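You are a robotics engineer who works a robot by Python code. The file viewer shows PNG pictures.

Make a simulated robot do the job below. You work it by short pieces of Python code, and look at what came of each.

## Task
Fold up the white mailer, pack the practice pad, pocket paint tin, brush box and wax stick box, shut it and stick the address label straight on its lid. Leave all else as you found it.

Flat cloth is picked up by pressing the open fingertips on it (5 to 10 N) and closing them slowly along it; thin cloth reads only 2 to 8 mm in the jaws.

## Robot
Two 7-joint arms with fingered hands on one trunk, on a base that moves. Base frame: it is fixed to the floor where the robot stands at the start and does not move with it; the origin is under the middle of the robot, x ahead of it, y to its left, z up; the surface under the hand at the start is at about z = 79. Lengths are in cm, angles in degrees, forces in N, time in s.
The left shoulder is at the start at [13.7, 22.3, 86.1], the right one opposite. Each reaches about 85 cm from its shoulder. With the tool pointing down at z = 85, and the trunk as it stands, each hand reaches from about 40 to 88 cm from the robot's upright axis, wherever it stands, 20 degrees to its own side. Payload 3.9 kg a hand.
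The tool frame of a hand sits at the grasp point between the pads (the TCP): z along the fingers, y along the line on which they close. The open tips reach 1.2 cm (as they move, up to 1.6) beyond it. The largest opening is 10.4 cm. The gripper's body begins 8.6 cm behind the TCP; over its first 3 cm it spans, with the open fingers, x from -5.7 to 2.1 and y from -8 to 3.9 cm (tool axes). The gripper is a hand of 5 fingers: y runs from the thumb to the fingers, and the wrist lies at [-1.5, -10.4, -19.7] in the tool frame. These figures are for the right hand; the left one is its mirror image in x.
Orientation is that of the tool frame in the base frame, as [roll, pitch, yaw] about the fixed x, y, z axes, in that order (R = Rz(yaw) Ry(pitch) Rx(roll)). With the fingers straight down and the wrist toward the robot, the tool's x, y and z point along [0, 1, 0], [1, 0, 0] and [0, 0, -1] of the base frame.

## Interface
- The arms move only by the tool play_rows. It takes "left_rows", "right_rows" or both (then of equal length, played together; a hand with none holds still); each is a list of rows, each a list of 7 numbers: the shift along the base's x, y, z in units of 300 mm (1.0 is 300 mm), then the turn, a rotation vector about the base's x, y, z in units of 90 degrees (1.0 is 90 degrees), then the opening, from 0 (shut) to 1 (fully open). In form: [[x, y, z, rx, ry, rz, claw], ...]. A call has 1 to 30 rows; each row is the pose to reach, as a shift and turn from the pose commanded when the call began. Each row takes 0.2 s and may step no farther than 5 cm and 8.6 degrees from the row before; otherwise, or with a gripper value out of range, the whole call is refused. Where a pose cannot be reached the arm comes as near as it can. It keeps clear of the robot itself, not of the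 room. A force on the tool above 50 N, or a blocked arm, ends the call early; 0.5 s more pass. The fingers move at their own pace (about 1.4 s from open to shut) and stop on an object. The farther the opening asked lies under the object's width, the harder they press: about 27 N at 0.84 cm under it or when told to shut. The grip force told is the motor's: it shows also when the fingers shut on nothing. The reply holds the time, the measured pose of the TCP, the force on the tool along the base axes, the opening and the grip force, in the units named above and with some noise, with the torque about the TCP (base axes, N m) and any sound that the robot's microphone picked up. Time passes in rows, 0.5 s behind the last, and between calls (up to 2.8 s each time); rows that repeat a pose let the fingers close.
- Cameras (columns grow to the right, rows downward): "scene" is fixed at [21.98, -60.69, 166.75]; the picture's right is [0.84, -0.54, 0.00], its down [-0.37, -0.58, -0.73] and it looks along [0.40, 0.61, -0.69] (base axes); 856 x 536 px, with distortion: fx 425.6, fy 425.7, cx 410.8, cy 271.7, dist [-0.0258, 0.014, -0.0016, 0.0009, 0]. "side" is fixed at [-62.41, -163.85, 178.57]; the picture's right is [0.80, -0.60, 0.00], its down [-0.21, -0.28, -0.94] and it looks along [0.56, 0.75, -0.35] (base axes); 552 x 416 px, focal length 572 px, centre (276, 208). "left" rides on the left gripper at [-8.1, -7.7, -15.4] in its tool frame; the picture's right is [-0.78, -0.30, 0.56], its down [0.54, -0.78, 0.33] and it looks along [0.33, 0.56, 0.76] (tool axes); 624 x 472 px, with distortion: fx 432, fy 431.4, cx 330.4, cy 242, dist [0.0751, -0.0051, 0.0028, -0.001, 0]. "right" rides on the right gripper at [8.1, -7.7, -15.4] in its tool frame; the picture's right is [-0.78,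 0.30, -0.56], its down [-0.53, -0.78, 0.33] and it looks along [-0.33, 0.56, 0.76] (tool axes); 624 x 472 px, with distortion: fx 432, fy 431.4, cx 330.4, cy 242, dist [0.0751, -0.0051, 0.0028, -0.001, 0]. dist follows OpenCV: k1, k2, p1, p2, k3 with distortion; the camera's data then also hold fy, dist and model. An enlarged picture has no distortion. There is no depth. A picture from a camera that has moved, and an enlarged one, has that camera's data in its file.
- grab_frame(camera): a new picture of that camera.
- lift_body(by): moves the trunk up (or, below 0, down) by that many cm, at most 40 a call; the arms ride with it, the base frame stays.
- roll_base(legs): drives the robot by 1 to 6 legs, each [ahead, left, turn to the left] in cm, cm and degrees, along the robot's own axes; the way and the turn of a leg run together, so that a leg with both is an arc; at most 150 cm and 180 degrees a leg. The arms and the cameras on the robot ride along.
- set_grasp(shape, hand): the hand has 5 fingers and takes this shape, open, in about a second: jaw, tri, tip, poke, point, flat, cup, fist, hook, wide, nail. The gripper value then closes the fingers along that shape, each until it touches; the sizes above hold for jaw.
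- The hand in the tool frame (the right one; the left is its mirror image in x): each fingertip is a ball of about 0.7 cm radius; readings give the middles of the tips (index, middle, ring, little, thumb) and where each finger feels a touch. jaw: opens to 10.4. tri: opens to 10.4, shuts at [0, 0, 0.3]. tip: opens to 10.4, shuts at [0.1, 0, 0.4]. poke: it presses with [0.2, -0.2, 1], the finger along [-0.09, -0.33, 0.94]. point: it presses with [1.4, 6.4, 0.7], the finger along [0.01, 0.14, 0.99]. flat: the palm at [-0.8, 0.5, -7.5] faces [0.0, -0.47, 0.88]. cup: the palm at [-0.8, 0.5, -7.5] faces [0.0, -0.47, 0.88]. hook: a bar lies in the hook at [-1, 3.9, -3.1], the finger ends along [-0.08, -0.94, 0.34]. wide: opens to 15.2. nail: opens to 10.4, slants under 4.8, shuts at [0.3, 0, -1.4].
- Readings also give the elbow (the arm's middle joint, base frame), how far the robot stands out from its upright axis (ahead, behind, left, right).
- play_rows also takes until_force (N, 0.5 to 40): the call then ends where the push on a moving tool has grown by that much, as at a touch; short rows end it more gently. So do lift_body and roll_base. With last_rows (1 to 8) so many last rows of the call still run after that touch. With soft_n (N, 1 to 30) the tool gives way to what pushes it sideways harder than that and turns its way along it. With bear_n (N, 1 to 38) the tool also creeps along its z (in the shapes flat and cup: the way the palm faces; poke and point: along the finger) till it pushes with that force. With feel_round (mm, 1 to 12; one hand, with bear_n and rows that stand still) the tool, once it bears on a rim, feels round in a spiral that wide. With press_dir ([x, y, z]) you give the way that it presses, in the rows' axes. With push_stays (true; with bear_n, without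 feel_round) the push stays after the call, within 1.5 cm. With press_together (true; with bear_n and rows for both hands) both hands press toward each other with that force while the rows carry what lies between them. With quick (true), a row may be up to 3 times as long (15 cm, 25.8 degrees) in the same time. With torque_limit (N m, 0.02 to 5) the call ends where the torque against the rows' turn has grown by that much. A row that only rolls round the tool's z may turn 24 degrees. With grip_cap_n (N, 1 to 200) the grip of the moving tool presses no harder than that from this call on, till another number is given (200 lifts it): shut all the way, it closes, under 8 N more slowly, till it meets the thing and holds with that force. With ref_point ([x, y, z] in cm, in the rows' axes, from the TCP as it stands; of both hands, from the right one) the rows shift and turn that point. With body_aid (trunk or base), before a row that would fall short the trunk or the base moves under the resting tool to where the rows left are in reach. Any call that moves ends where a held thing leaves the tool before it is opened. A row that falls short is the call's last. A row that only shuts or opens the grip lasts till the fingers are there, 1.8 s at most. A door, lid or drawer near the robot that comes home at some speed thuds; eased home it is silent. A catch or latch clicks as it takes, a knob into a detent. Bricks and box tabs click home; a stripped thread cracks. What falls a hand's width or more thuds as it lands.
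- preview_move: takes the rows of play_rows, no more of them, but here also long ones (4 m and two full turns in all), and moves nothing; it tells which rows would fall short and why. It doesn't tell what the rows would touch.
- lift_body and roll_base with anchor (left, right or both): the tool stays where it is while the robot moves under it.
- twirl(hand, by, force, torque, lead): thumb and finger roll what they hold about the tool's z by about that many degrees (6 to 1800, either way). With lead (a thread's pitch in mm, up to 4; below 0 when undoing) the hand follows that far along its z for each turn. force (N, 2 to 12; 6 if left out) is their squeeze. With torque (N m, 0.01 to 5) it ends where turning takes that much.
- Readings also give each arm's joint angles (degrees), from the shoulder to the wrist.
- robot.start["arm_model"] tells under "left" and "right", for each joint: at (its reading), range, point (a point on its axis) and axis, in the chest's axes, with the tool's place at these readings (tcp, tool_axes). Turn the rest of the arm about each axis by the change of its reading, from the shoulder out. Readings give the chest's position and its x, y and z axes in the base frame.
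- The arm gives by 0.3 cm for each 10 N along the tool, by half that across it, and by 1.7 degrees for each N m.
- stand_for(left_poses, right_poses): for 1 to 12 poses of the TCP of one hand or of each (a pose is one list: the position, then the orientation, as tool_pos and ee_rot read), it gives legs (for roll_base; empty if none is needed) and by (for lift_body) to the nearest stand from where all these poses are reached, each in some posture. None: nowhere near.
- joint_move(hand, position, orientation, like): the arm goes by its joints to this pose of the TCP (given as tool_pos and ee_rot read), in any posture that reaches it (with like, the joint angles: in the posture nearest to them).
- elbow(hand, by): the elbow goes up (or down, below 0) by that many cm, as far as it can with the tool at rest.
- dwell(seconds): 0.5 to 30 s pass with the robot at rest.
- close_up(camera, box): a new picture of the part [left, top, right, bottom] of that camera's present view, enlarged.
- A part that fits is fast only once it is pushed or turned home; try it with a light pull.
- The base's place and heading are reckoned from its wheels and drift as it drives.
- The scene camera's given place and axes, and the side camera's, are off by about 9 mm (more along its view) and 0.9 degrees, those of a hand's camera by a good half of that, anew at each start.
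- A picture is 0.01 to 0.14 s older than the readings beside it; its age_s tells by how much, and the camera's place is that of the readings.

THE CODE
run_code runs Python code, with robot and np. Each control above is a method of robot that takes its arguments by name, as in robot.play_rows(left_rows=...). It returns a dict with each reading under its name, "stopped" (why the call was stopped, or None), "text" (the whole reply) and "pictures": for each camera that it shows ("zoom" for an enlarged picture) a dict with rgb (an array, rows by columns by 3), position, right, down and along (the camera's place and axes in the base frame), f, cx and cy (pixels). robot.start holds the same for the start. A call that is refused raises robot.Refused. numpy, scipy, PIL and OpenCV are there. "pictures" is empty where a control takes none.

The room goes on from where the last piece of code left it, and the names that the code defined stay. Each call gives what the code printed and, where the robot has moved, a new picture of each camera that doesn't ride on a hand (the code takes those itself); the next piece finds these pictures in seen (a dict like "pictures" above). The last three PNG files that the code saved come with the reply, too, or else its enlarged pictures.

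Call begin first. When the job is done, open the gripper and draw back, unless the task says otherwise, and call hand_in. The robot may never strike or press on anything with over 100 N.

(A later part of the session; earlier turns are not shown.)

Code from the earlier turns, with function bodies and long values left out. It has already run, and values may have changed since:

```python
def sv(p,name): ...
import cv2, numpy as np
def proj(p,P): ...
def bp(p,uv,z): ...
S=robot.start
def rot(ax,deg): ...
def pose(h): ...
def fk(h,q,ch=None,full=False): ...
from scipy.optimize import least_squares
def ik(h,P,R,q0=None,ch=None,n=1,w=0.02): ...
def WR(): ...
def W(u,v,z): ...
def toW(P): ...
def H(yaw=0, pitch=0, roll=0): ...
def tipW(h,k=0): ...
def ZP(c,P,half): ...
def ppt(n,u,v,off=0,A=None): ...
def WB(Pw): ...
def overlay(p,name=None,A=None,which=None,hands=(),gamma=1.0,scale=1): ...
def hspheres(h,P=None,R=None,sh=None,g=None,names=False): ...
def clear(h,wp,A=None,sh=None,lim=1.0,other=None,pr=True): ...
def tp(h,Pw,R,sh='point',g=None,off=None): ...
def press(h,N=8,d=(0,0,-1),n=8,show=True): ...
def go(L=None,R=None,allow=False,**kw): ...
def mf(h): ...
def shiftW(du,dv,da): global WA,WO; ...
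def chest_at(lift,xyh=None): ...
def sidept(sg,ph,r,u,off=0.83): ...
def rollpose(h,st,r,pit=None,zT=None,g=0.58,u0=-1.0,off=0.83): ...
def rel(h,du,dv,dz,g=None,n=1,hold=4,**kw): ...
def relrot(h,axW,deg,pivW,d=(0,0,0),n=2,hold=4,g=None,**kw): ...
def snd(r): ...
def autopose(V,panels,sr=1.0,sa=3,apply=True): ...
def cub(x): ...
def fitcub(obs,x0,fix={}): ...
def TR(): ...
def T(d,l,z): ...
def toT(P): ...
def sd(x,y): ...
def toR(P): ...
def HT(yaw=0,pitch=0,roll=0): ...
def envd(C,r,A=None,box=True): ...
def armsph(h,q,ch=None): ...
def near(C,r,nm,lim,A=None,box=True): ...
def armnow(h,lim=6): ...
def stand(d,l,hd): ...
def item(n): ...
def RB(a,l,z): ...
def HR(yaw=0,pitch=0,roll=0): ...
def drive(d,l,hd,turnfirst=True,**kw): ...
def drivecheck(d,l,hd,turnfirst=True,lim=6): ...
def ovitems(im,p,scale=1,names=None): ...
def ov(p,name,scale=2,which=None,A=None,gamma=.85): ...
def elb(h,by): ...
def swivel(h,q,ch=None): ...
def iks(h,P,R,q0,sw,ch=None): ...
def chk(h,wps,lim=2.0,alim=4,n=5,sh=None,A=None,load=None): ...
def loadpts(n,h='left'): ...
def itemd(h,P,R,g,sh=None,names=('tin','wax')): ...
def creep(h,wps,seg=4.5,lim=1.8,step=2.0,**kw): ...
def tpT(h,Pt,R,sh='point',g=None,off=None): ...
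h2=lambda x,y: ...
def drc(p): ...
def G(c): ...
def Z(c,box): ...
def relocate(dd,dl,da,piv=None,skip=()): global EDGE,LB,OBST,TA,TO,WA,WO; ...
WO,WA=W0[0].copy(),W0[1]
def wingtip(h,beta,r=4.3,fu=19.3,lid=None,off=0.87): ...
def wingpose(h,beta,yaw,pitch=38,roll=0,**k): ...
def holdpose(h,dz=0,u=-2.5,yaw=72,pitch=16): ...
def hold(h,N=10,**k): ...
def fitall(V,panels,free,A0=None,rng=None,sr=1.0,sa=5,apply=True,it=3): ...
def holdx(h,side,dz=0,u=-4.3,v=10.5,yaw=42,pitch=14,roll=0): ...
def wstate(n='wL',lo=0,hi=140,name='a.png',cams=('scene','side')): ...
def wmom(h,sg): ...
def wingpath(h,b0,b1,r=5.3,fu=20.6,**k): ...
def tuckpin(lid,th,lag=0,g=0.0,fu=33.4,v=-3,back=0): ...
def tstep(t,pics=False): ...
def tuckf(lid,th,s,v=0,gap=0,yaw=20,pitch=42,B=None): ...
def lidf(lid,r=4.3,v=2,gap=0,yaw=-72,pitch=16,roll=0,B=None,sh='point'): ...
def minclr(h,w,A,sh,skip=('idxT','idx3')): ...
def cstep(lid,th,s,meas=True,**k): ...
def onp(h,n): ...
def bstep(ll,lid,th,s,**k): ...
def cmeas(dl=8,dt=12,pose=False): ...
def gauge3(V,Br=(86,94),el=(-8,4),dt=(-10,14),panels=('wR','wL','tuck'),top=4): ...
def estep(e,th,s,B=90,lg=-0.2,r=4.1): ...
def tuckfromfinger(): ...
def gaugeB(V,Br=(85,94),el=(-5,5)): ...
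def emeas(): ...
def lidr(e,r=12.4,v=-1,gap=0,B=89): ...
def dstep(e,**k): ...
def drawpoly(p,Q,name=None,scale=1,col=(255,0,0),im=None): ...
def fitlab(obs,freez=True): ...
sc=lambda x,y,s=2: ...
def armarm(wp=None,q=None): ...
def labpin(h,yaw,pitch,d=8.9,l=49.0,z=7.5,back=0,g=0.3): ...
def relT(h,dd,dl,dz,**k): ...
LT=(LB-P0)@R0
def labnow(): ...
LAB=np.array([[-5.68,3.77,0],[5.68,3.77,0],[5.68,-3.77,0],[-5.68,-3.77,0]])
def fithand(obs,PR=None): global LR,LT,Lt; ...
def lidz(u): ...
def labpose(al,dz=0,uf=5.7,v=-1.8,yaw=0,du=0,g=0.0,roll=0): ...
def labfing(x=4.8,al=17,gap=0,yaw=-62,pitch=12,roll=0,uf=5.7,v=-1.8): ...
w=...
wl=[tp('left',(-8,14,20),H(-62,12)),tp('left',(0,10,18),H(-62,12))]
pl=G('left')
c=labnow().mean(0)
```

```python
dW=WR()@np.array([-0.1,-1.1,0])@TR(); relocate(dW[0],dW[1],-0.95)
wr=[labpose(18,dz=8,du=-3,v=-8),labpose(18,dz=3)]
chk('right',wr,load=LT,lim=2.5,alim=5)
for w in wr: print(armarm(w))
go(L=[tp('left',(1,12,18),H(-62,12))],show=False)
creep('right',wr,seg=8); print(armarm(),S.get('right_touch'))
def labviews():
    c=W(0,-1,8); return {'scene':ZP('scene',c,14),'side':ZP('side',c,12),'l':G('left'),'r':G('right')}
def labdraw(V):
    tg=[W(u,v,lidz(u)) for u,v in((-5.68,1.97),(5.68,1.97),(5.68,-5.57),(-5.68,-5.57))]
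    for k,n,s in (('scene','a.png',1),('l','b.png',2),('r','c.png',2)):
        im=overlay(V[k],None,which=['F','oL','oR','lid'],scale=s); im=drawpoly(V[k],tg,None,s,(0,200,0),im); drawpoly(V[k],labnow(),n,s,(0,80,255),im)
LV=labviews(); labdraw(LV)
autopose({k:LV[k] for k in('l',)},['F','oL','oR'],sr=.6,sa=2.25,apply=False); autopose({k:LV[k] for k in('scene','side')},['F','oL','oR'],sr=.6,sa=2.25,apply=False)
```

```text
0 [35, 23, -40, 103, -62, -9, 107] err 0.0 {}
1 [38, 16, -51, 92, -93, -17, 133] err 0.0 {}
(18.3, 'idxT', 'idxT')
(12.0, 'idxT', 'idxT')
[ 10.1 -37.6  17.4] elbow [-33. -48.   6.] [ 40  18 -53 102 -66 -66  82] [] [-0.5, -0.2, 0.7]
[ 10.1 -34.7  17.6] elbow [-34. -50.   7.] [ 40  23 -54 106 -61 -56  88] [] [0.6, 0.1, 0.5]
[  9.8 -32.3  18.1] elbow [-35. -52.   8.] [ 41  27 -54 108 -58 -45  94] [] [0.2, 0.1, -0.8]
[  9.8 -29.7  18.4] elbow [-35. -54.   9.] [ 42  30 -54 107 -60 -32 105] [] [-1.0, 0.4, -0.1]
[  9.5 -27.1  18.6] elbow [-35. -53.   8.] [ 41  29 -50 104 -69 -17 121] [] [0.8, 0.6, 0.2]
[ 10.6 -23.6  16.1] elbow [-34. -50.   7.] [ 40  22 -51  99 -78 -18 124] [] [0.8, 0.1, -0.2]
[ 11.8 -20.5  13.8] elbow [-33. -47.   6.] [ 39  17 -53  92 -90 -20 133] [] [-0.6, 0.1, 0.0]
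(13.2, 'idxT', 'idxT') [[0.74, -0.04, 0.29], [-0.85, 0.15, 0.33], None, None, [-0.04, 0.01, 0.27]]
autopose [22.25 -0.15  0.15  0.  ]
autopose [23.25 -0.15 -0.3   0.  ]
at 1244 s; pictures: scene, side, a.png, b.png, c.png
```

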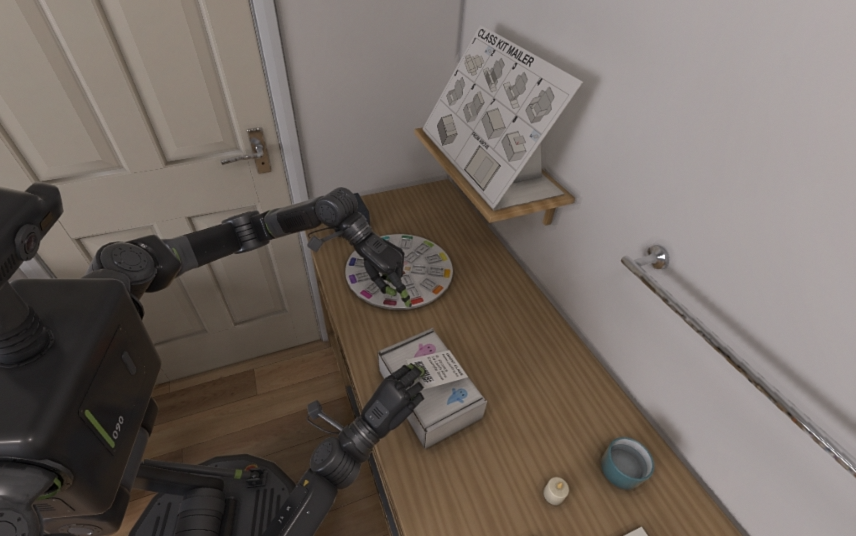

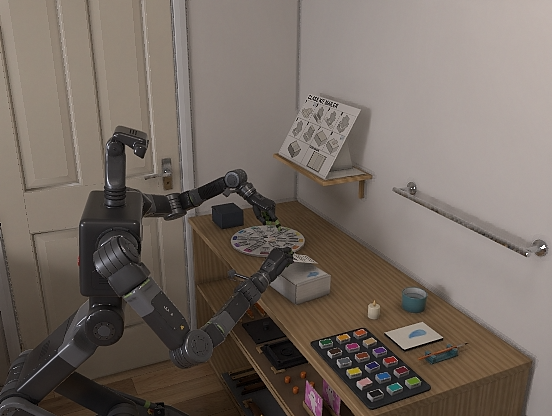

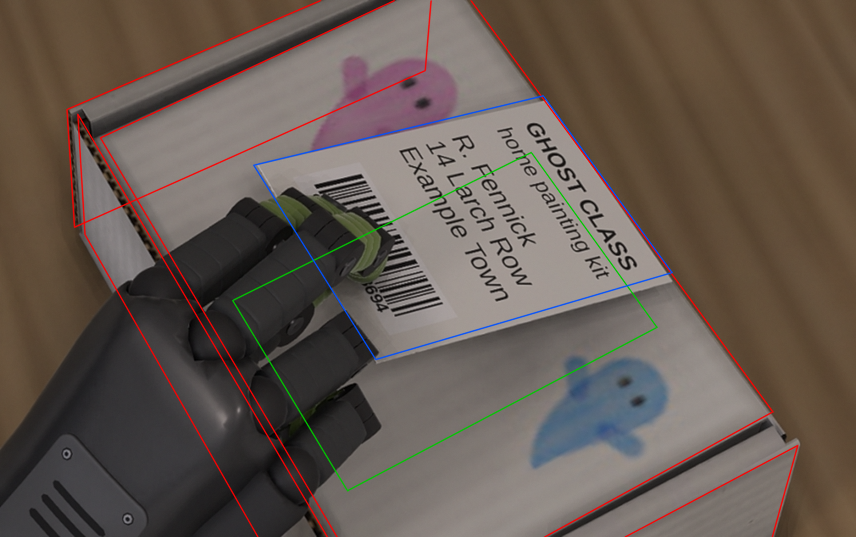

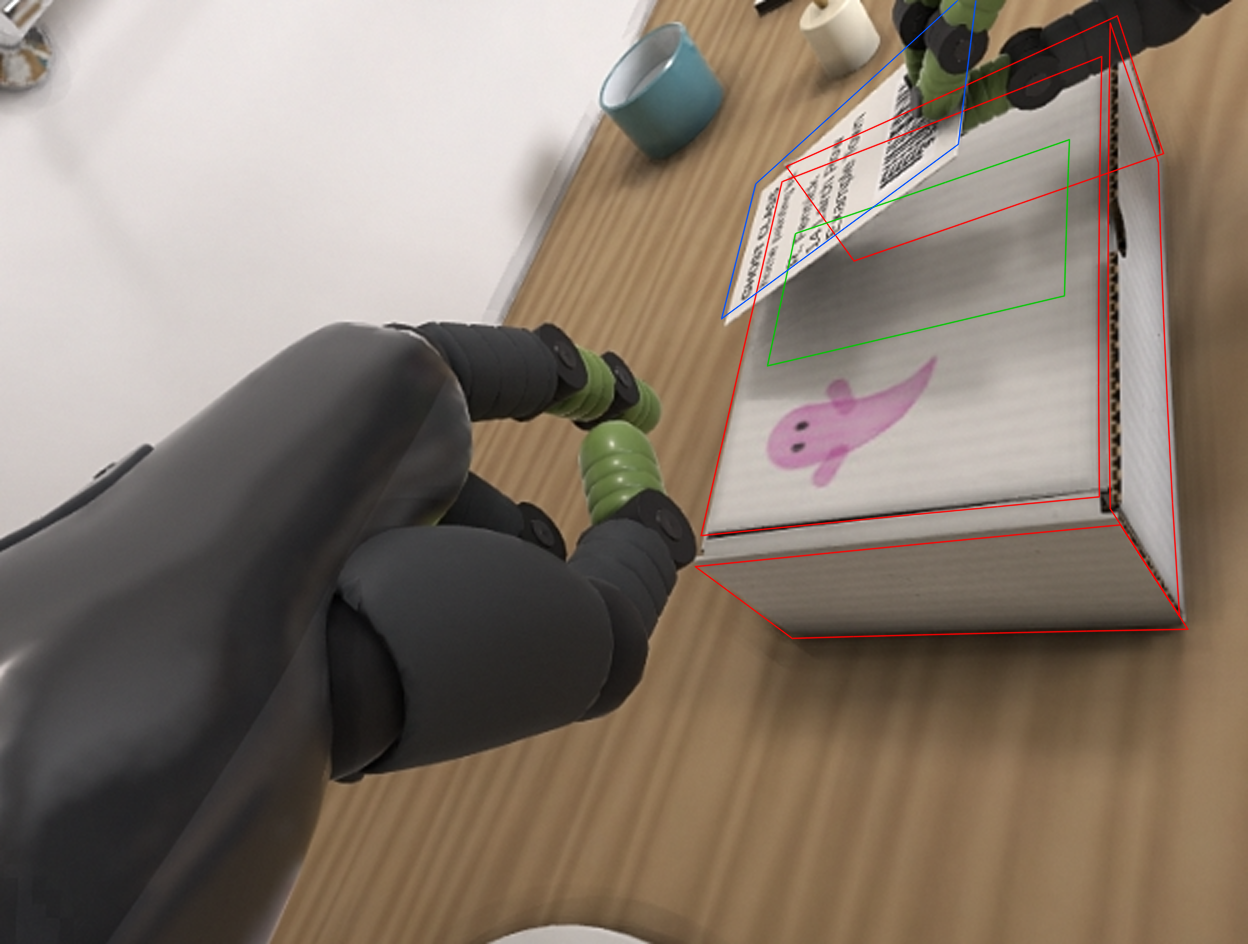

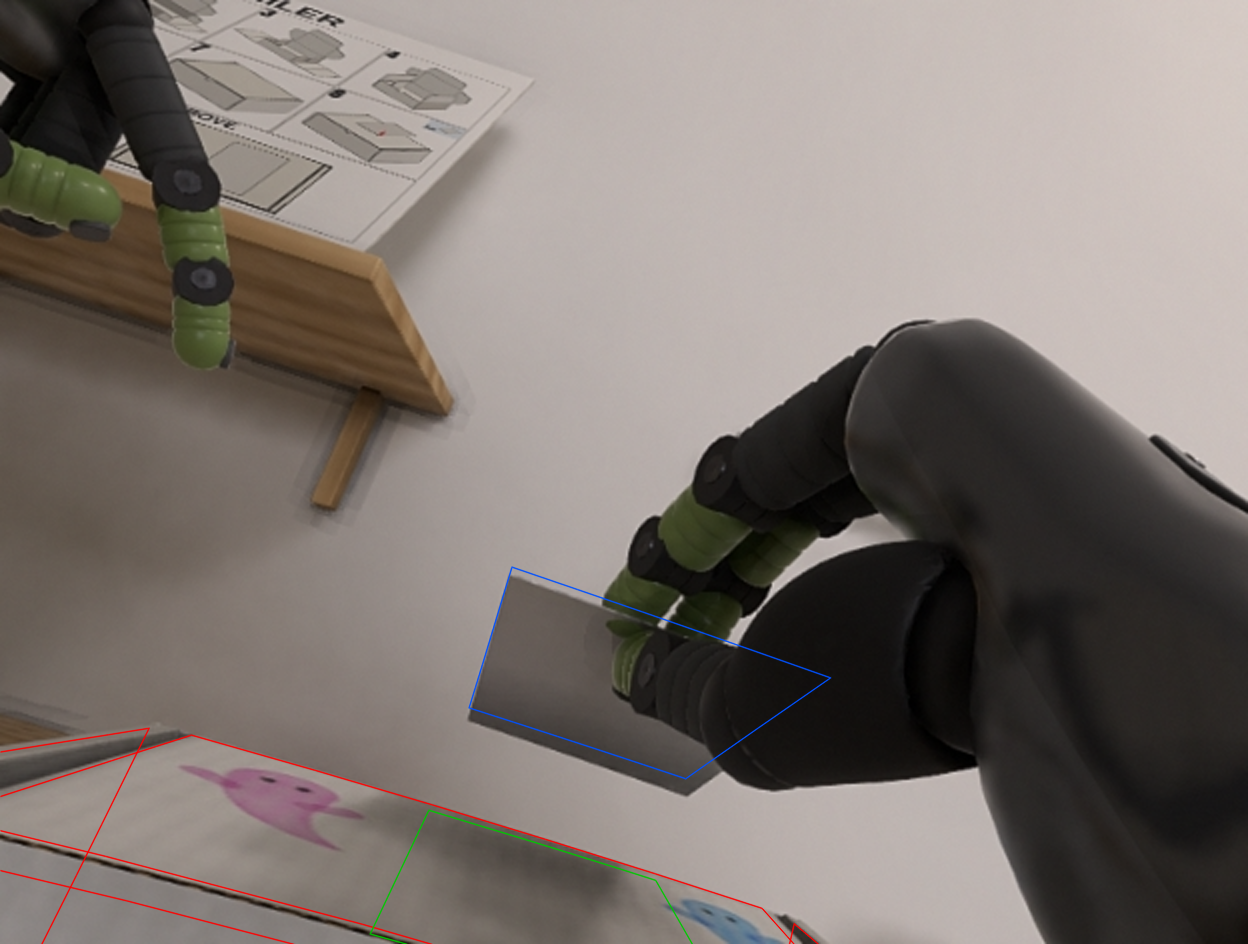

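```python
shiftW(-0.12,0,0)
fithand([(LV['r'],0,sc(512,575),1),(LV['r'],1,sc(468,720),1),(LV['r'],2,sc(688,796),1),
 (LV['scene'],0,sc(255,166,1),1),(LV['scene'],1,sc(541,99,1),1),(LV['scene'],2,sc(671,279,1),1),(LV['scene'],3,sc(376,363,1),1),(LV['l'],1,sc(725,325),1),(LV['l'],0,sc(958,154),1)])
print(toW(labnow()).round(2))
go(R=[labpose(18,dz=0.8,v=-1.7)],step=0.6,hold=3,show=False)
go(L=[tp('left',(3,6,14),H(-62,12))],hold=1,show=False)
print(toW(labnow()).round(2),armarm())
LV=labviews(); labdraw(LV); sv(LV['side'],'c.png')
```

```text
[-0.08 -0.3   0.12  0.48 -0.43  1.02] [-0.11  0.02 -0.06 -0.03 -0.18 -0.12  0.03  0.03  0.11  0.12 -0.02  0.09
 -0.02  0.01  0.02 -0.07 -0.03 -0.09]
[[ 3.77 -0.34  0.58]
 [-0.05 -0.41 11.28]
 [-7.14  0.01  8.75]
 [-3.32  0.08 -1.94]]
[[-4.78  1.94 13.91]
 [ 5.99  1.86 10.3 ]
 [ 5.9  -5.68 10.19]
 [-4.87 -5.6  13.8 ]]
[[-5.1   2.1  11.74]
 [ 5.69  2.18  8.18]
 [ 5.75 -5.36  8.2 ]
 [-5.04 -5.44 11.75]] (8.7, 'idxT', 'idxT')
at 1247 s; pictures: scene, side, a.png, b.png, c.png
```

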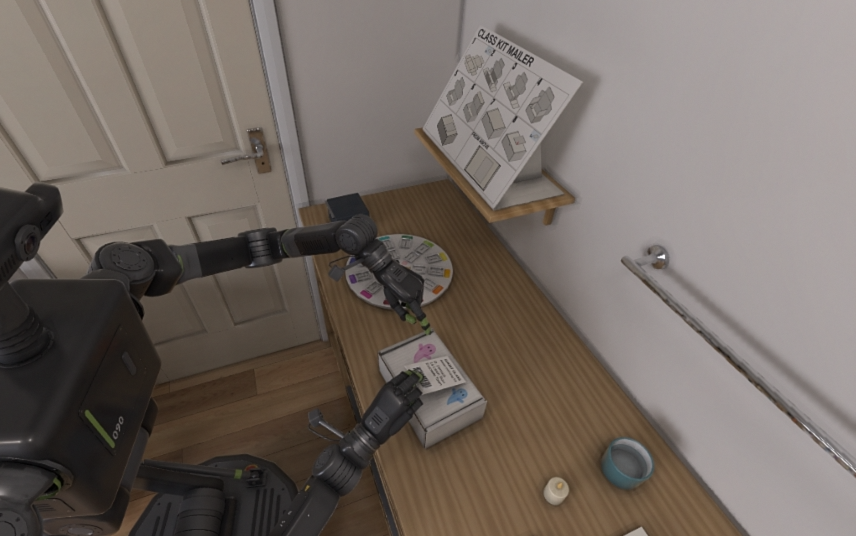

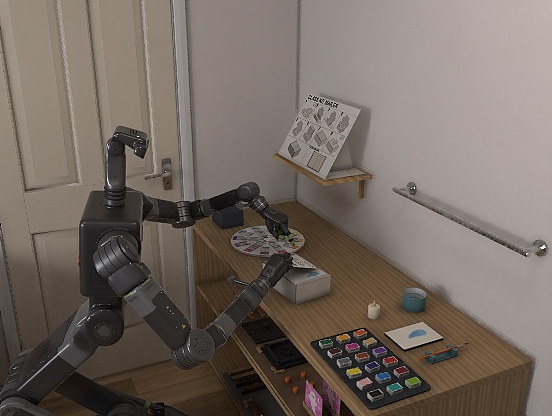

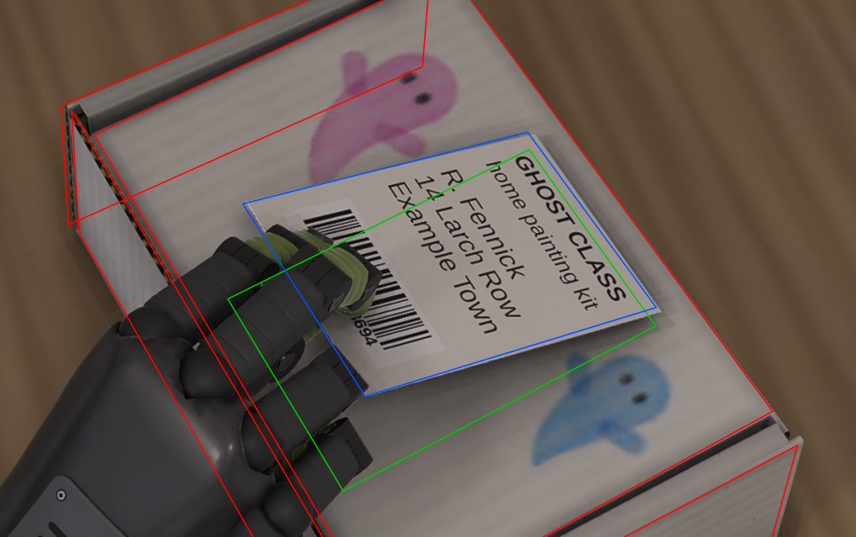

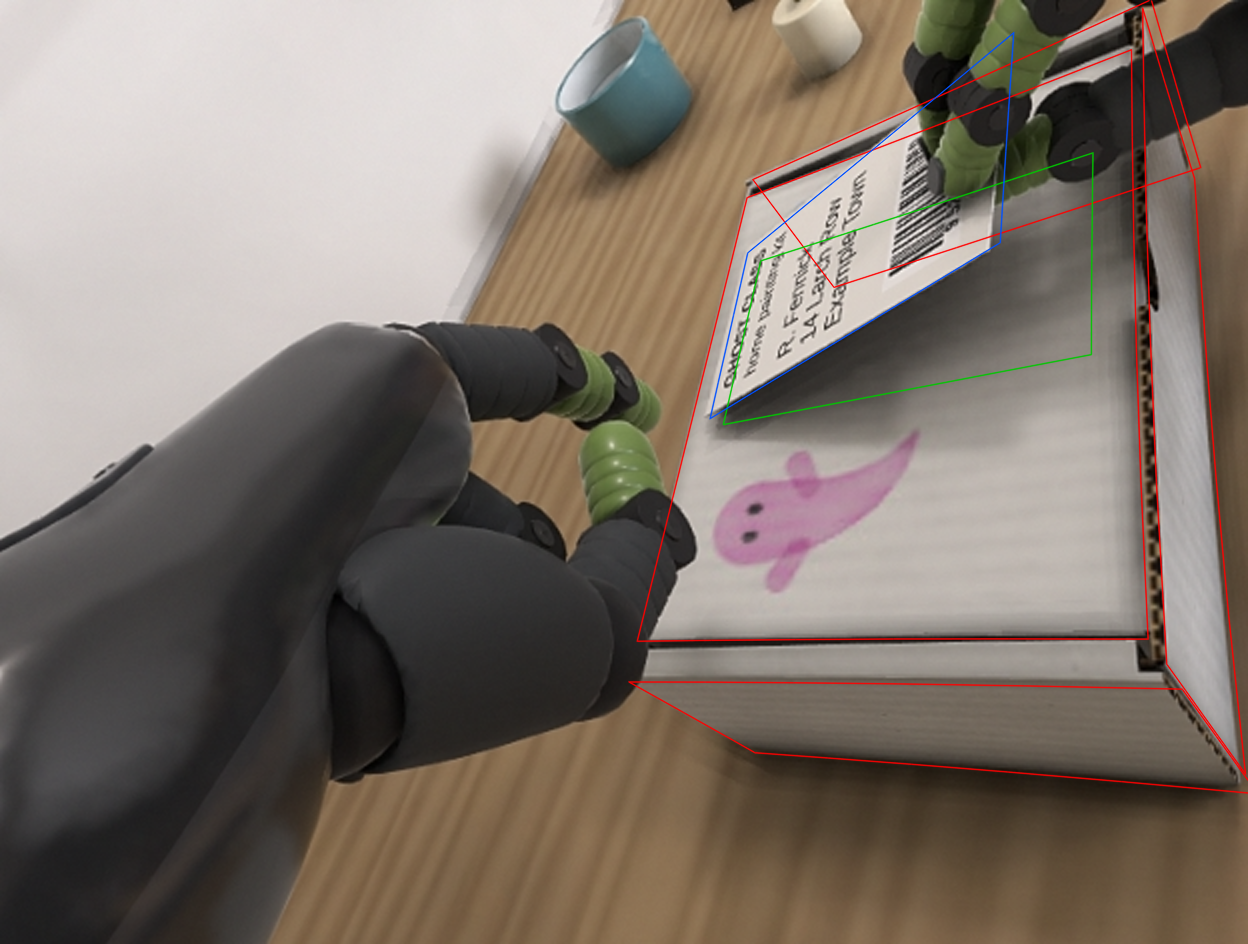

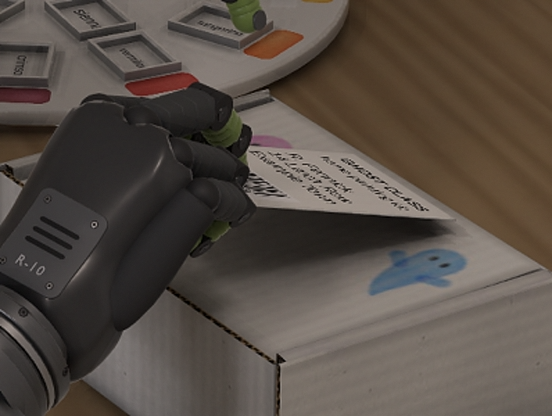

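```python
def bw(p,px,z): return toW(np.ravel(bp(p,np.array(px,float),WO[2]+z)))
p=LV['scene']
a,b=bw(p,(531,133),8.2),bw(p,(660,311),8.2); print(a,b,np.degrees(np.arctan2(a[0]-b[0],a[1]-b[1])))
a,b=bw(p,(473,0),7.5),bw(p,(773,411),7.5); print(a,b,np.degrees(np.arctan2(a[0]-b[0],a[1]-b[1])))
for dz in (0.4,0.1,-0.15):
    r=go(R=[labpose(18,dz=dz,v=-1.7)],step=0.2,hold=3,show=False,until_force=3); print(dz,mf('right'),toW(labnow()).round(2)[1:3].tolist(),r['stopped'])
    if r['stopped']: break
LV=labviews(); labdraw(LV)
```

```text
[5.77 2.07 8.2 ] [ 5.78 -5.55  8.2 ] -0.12939432329937978
[7.25 8.12 7.5 ] [ 7.21 -9.8   7.5 ] 0.10971282439037691
0.4 [-0.23 -0.02 -0.1 ] [[5.68, 2.18, 7.72], [5.68, -5.36, 7.68]] None
0.1 [0.17 0.06 0.01] [[5.63, 2.11, 7.67], [5.62, -5.43, 7.67]] None
-0.15 [-0.08  0.15 -0.02] [[5.63, 1.99, 7.33], [5.64, -5.55, 7.34]] None
at 1250 s; pictures: scene, side, a.png, b.png, c.png
```

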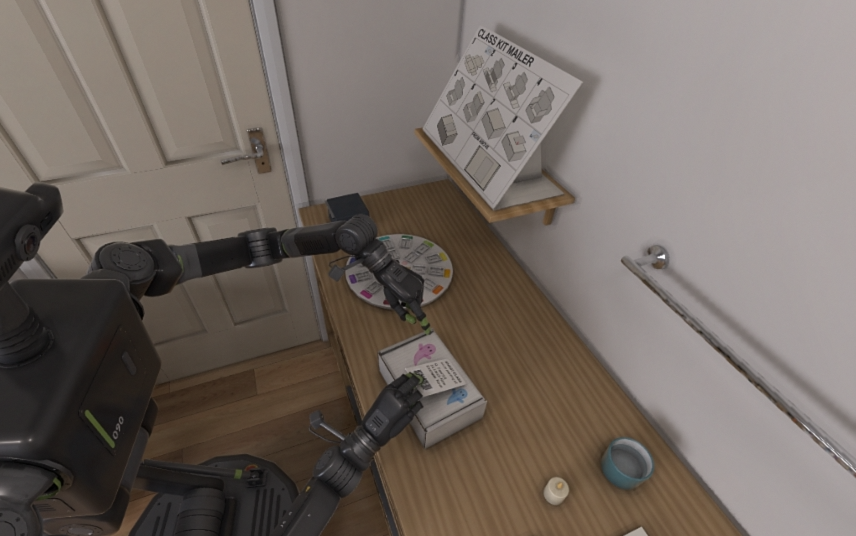

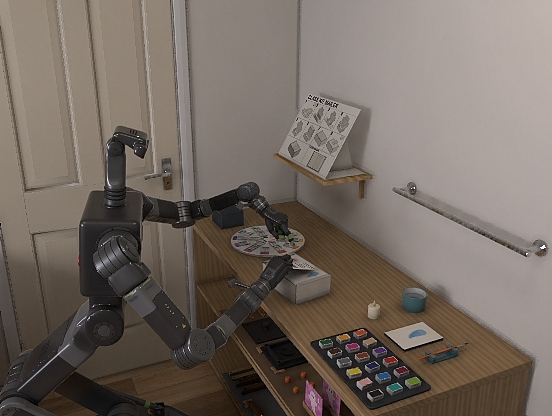

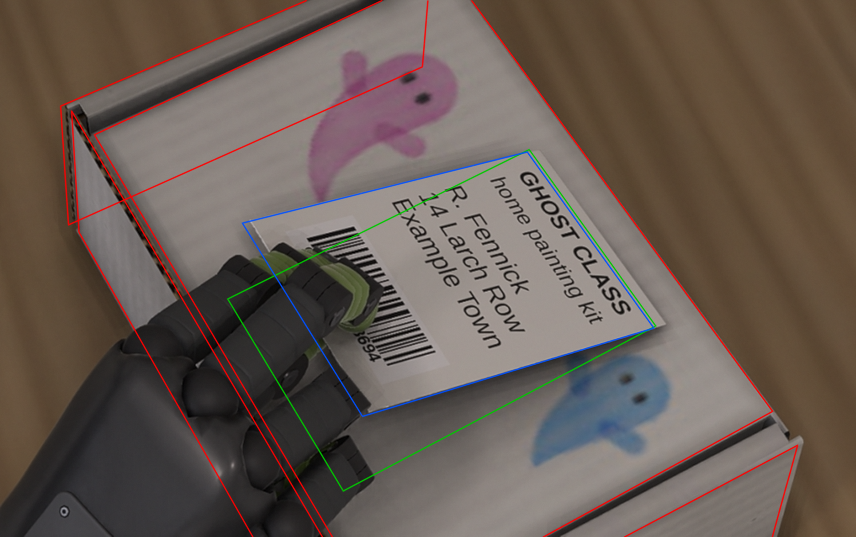

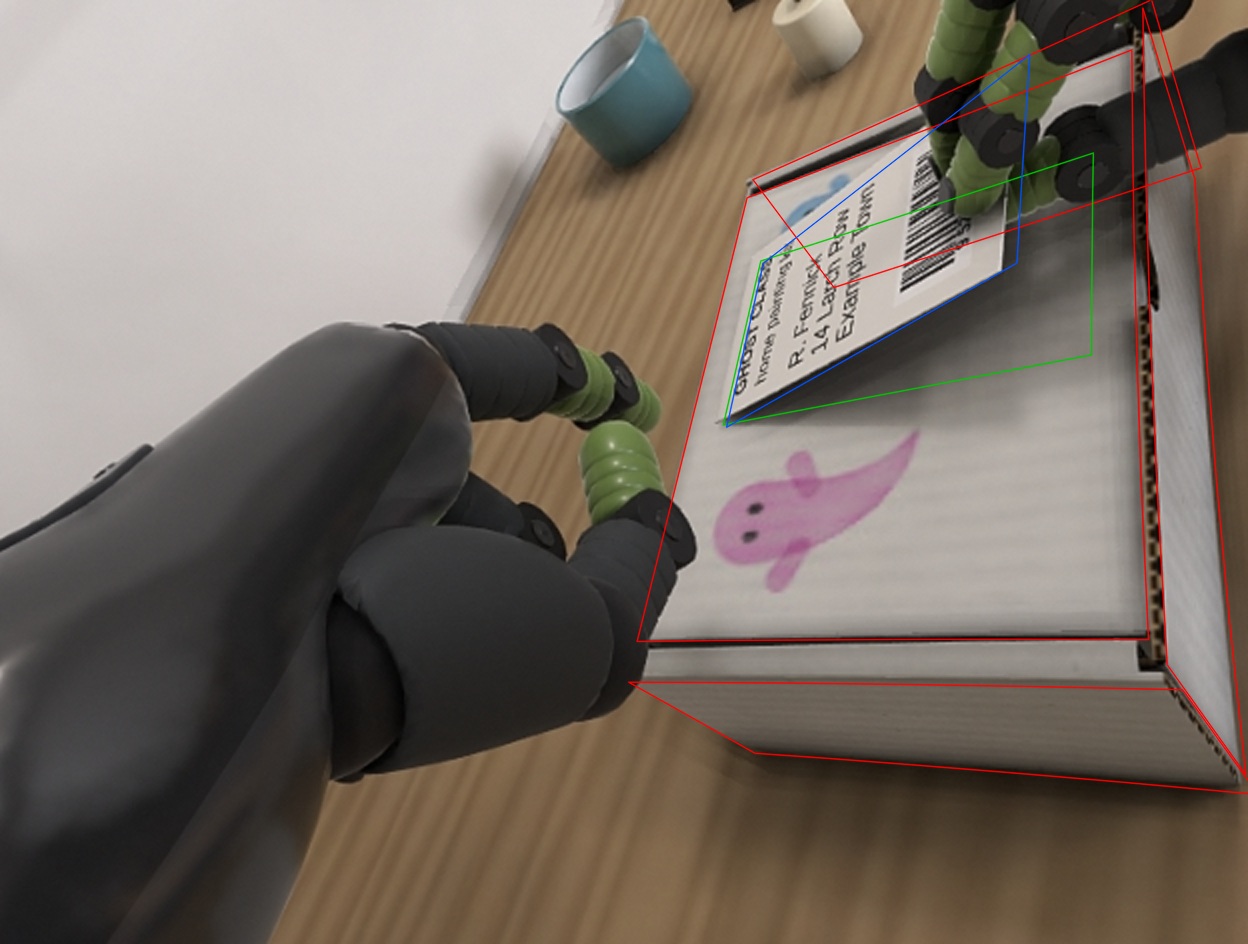

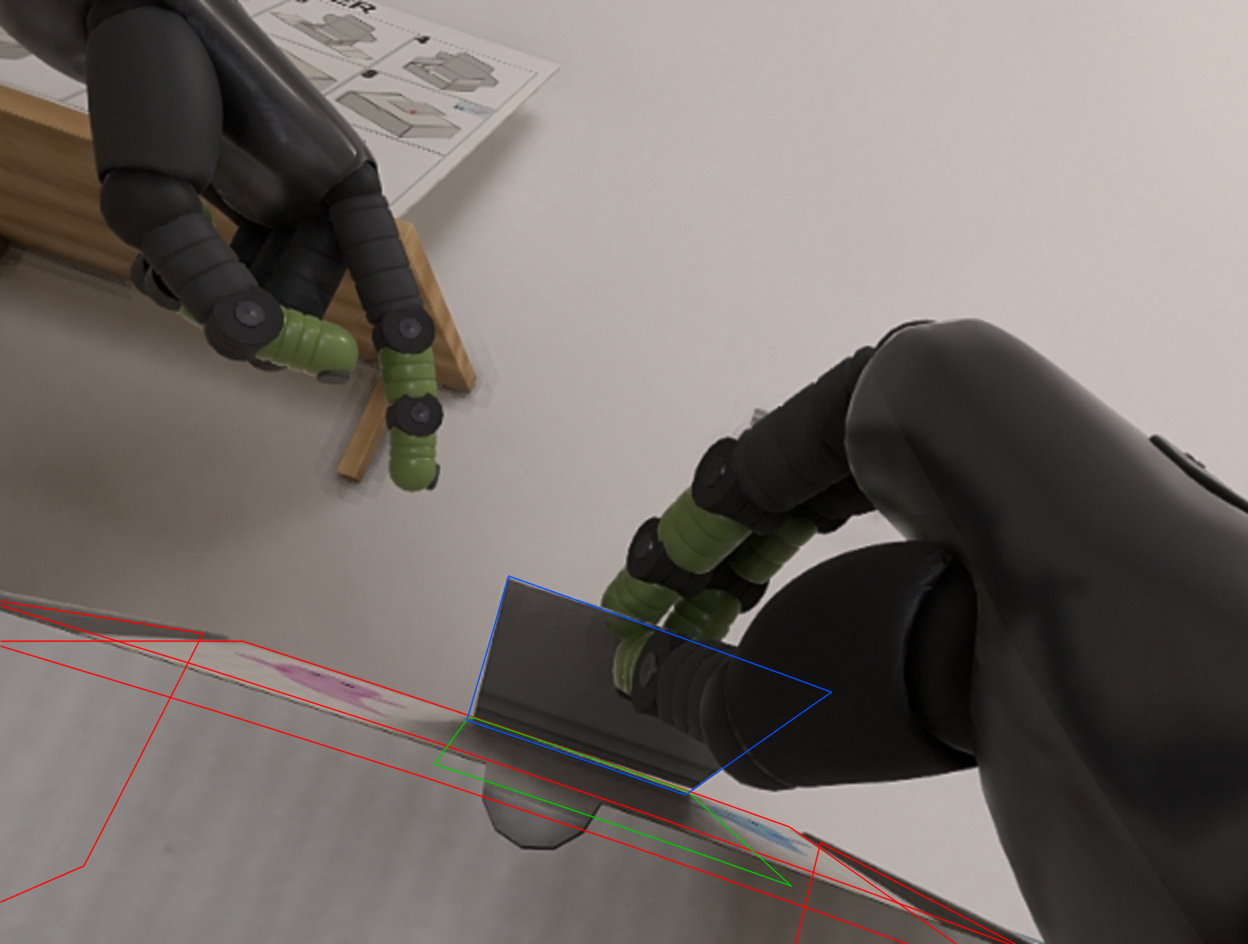

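```python
wl=[labfing(x=4.75,al=18,gap=3,uf=6.0,v=-1.7),labfing(x=4.75,al=18,gap=0.6,uf=6.0,v=-1.7)]
chk('left',wl,lim=1.5); clear('left',(*wl[1][:2],1.0),lim=2)
go(L=wl,step=1.5,hold=2,show=False)
r=rel('left',0,0,-1.2,n=10,hold=0,until_force=1.5); print(r['stopped'],tipW('left').round(2),r.get('left_touch'))
press('left',4,show=False); print(mf('left'),mf('right'),tipW('left').round(2),S.get('left_touch'))
P,R=pose('right')
for du,dz in ((0,0),(-.4,-.3),(-.9,-.6),(-1.5,-.8),(-2.5,-.8),(-5,-.3)):
    print(du,dz,near(*hspheres('right',P+WR()@np.array([du,0,dz]),R,'tri',0.08,True),2.0))
LV=labviews(); labdraw(LV)
```

```text
0 [63, 34, -44, 83, 66, -62, -9] err 0.0 {}
1 [61, 34, -44, 82, 65, -59, -10] err 0.0 {'lid/idx': 1.0}
[('B', 'idxT', 1.7), ('lid', 'idxT', 1.0)]
stopped in row 10 (left hand): the force on the tool changed by as much as was asked; the commanded pose now lies on the row's line, as far along as the tool got [ 5.32 -1.72  8.27] [[-1.56, 6.14, 0.48], None, None, None, None]
[0.48 0.4  3.07] [-0.51 -0.22 -0.1 ] [ 5.28 -1.85  8.14] [[-1.46, 6.13, 0.37], None, None, None, None]
0 0 [('F', 'thb1', 1.1), ('lid', 'thb1', 1.8), ('tuck', 'thb1', 1.8)]
-0.4 -0.3 [('F', 'thb1', 0.8), ('lid', 'thb2', 1.5), ('tuck', 'thb2', 1.5)]
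-0.9 -0.6 [('F', 'thb2', 0.6), ('lid', 'thb2', 1.3), ('tuck', 'thb2', 1.3)]
-1.5 -0.8 [('F', 'thb2', 0.5), ('lid', 'thb2', 1.2), ('tuck', 'thb2', 1.2)]
-2.5 -0.8 [('F', 'thbT', 0.6), ('lid', 'thbT', 1.3), ('tuck', 'thbT', 1.3)]
-5 -0.3 []
at 1257 s; pictures: scene, side, a.png, b.png, c.png
```

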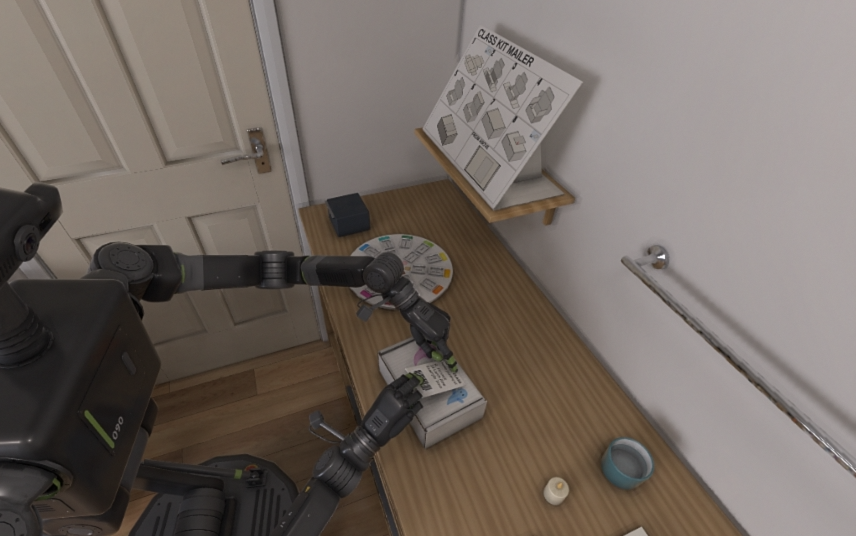

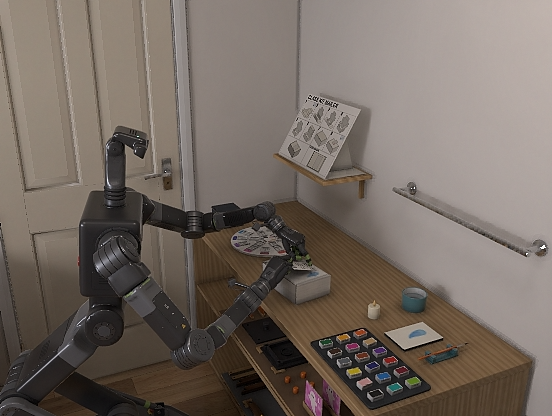

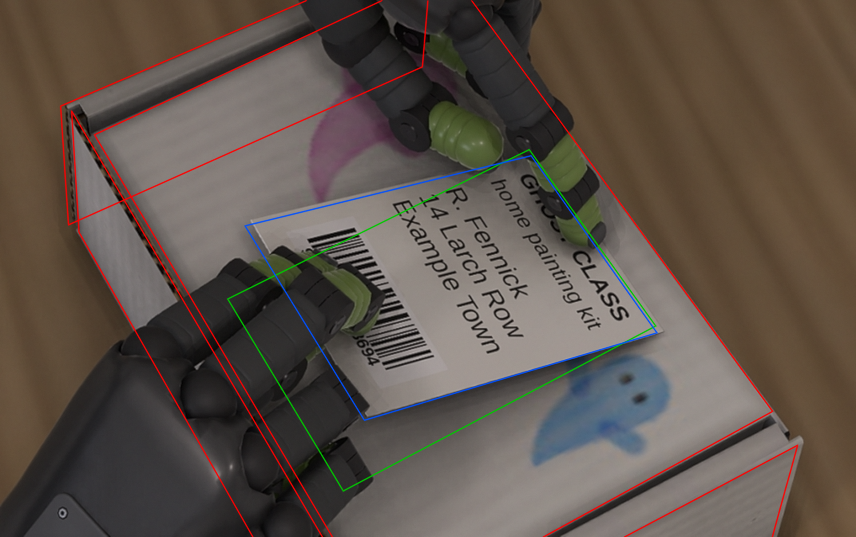

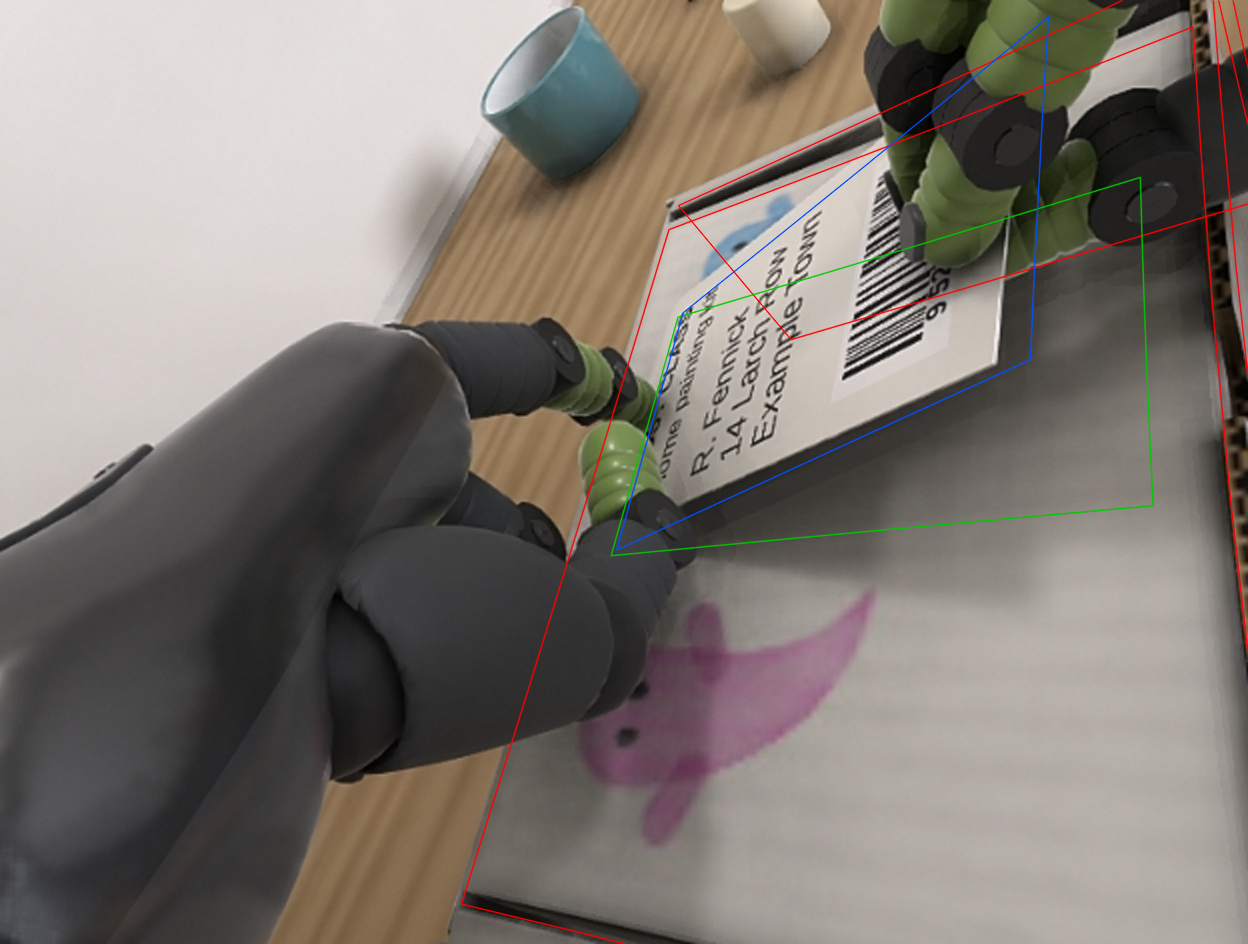

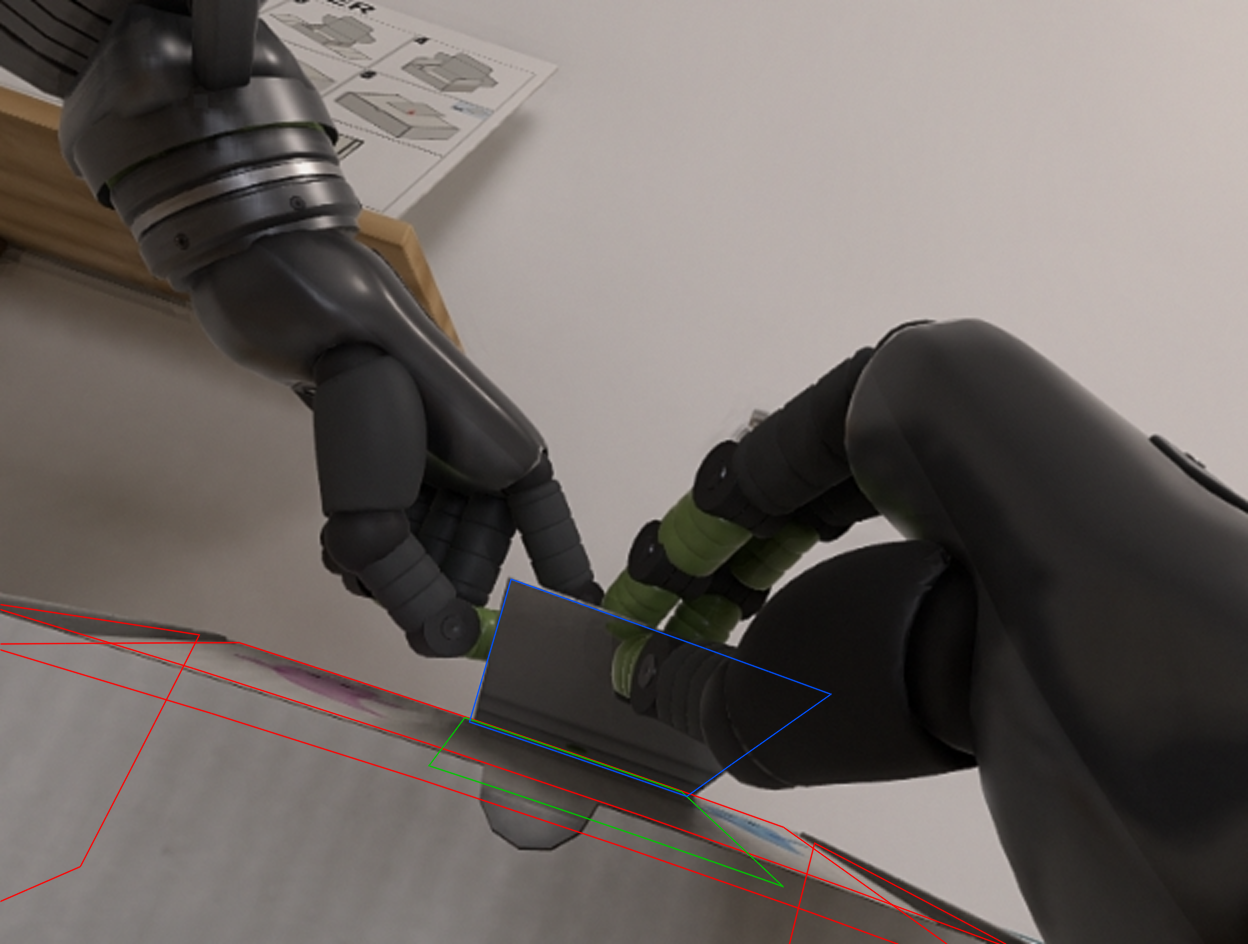

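```python
def fitW(obs,free_roll=False):
    # far edge on the lid; unknown uf,v,yaw,tilt
    def mk(x):
        Rw=rot([0,0,1],x[2]+1e-9)@rot([0,1,0],x[3]+1e-9); return (LAB-[5.68,0,0])@Rw.T+[x[0],x[1],lidz(x[0])+0.05]
    def f(x):
        X=WB(mk(x)); o=[]
        for p,k,px in obs: o+=list((proj(p,X[k])[0]-px)/p['f']*np.linalg.norm(X[k]-p['position']))
        return np.array(o)
    s=least_squares(f,[5.9,-1.8,0,10]); print('uf,v,yaw,tilt',s.x.round(2),'res',np.abs(s.fun).max().round(2)); return s.x
fitW([(LV['scene'],0,sc(250,221,1)),(LV['scene'],2,sc(663,332,1)),(LV['scene'],3,sc(367,416,1))])
press('left',4.5,show=False); print(mf('left'))
r=rel('right',0,0,0,g=0.08,n=4,hold=4); print(r['stopped'],mf('left'),mf('right'),r.get('right_touch'),r['right_width'])
LV=labviews(); labdraw(LV)
```

```text
uf,v,yaw,tilt [ 5.8  -2.12 -1.04 17.87] res 0.02
[0.72 0.4  4.36]
None [0.64 0.42 4.41] [-0.11 -0.04 -0.33] [None, None, None, None, [0.01, -0.43, 0.27]] 0.75
at 1262 s; pictures: scene, side, a.png, b.png, c.png
```

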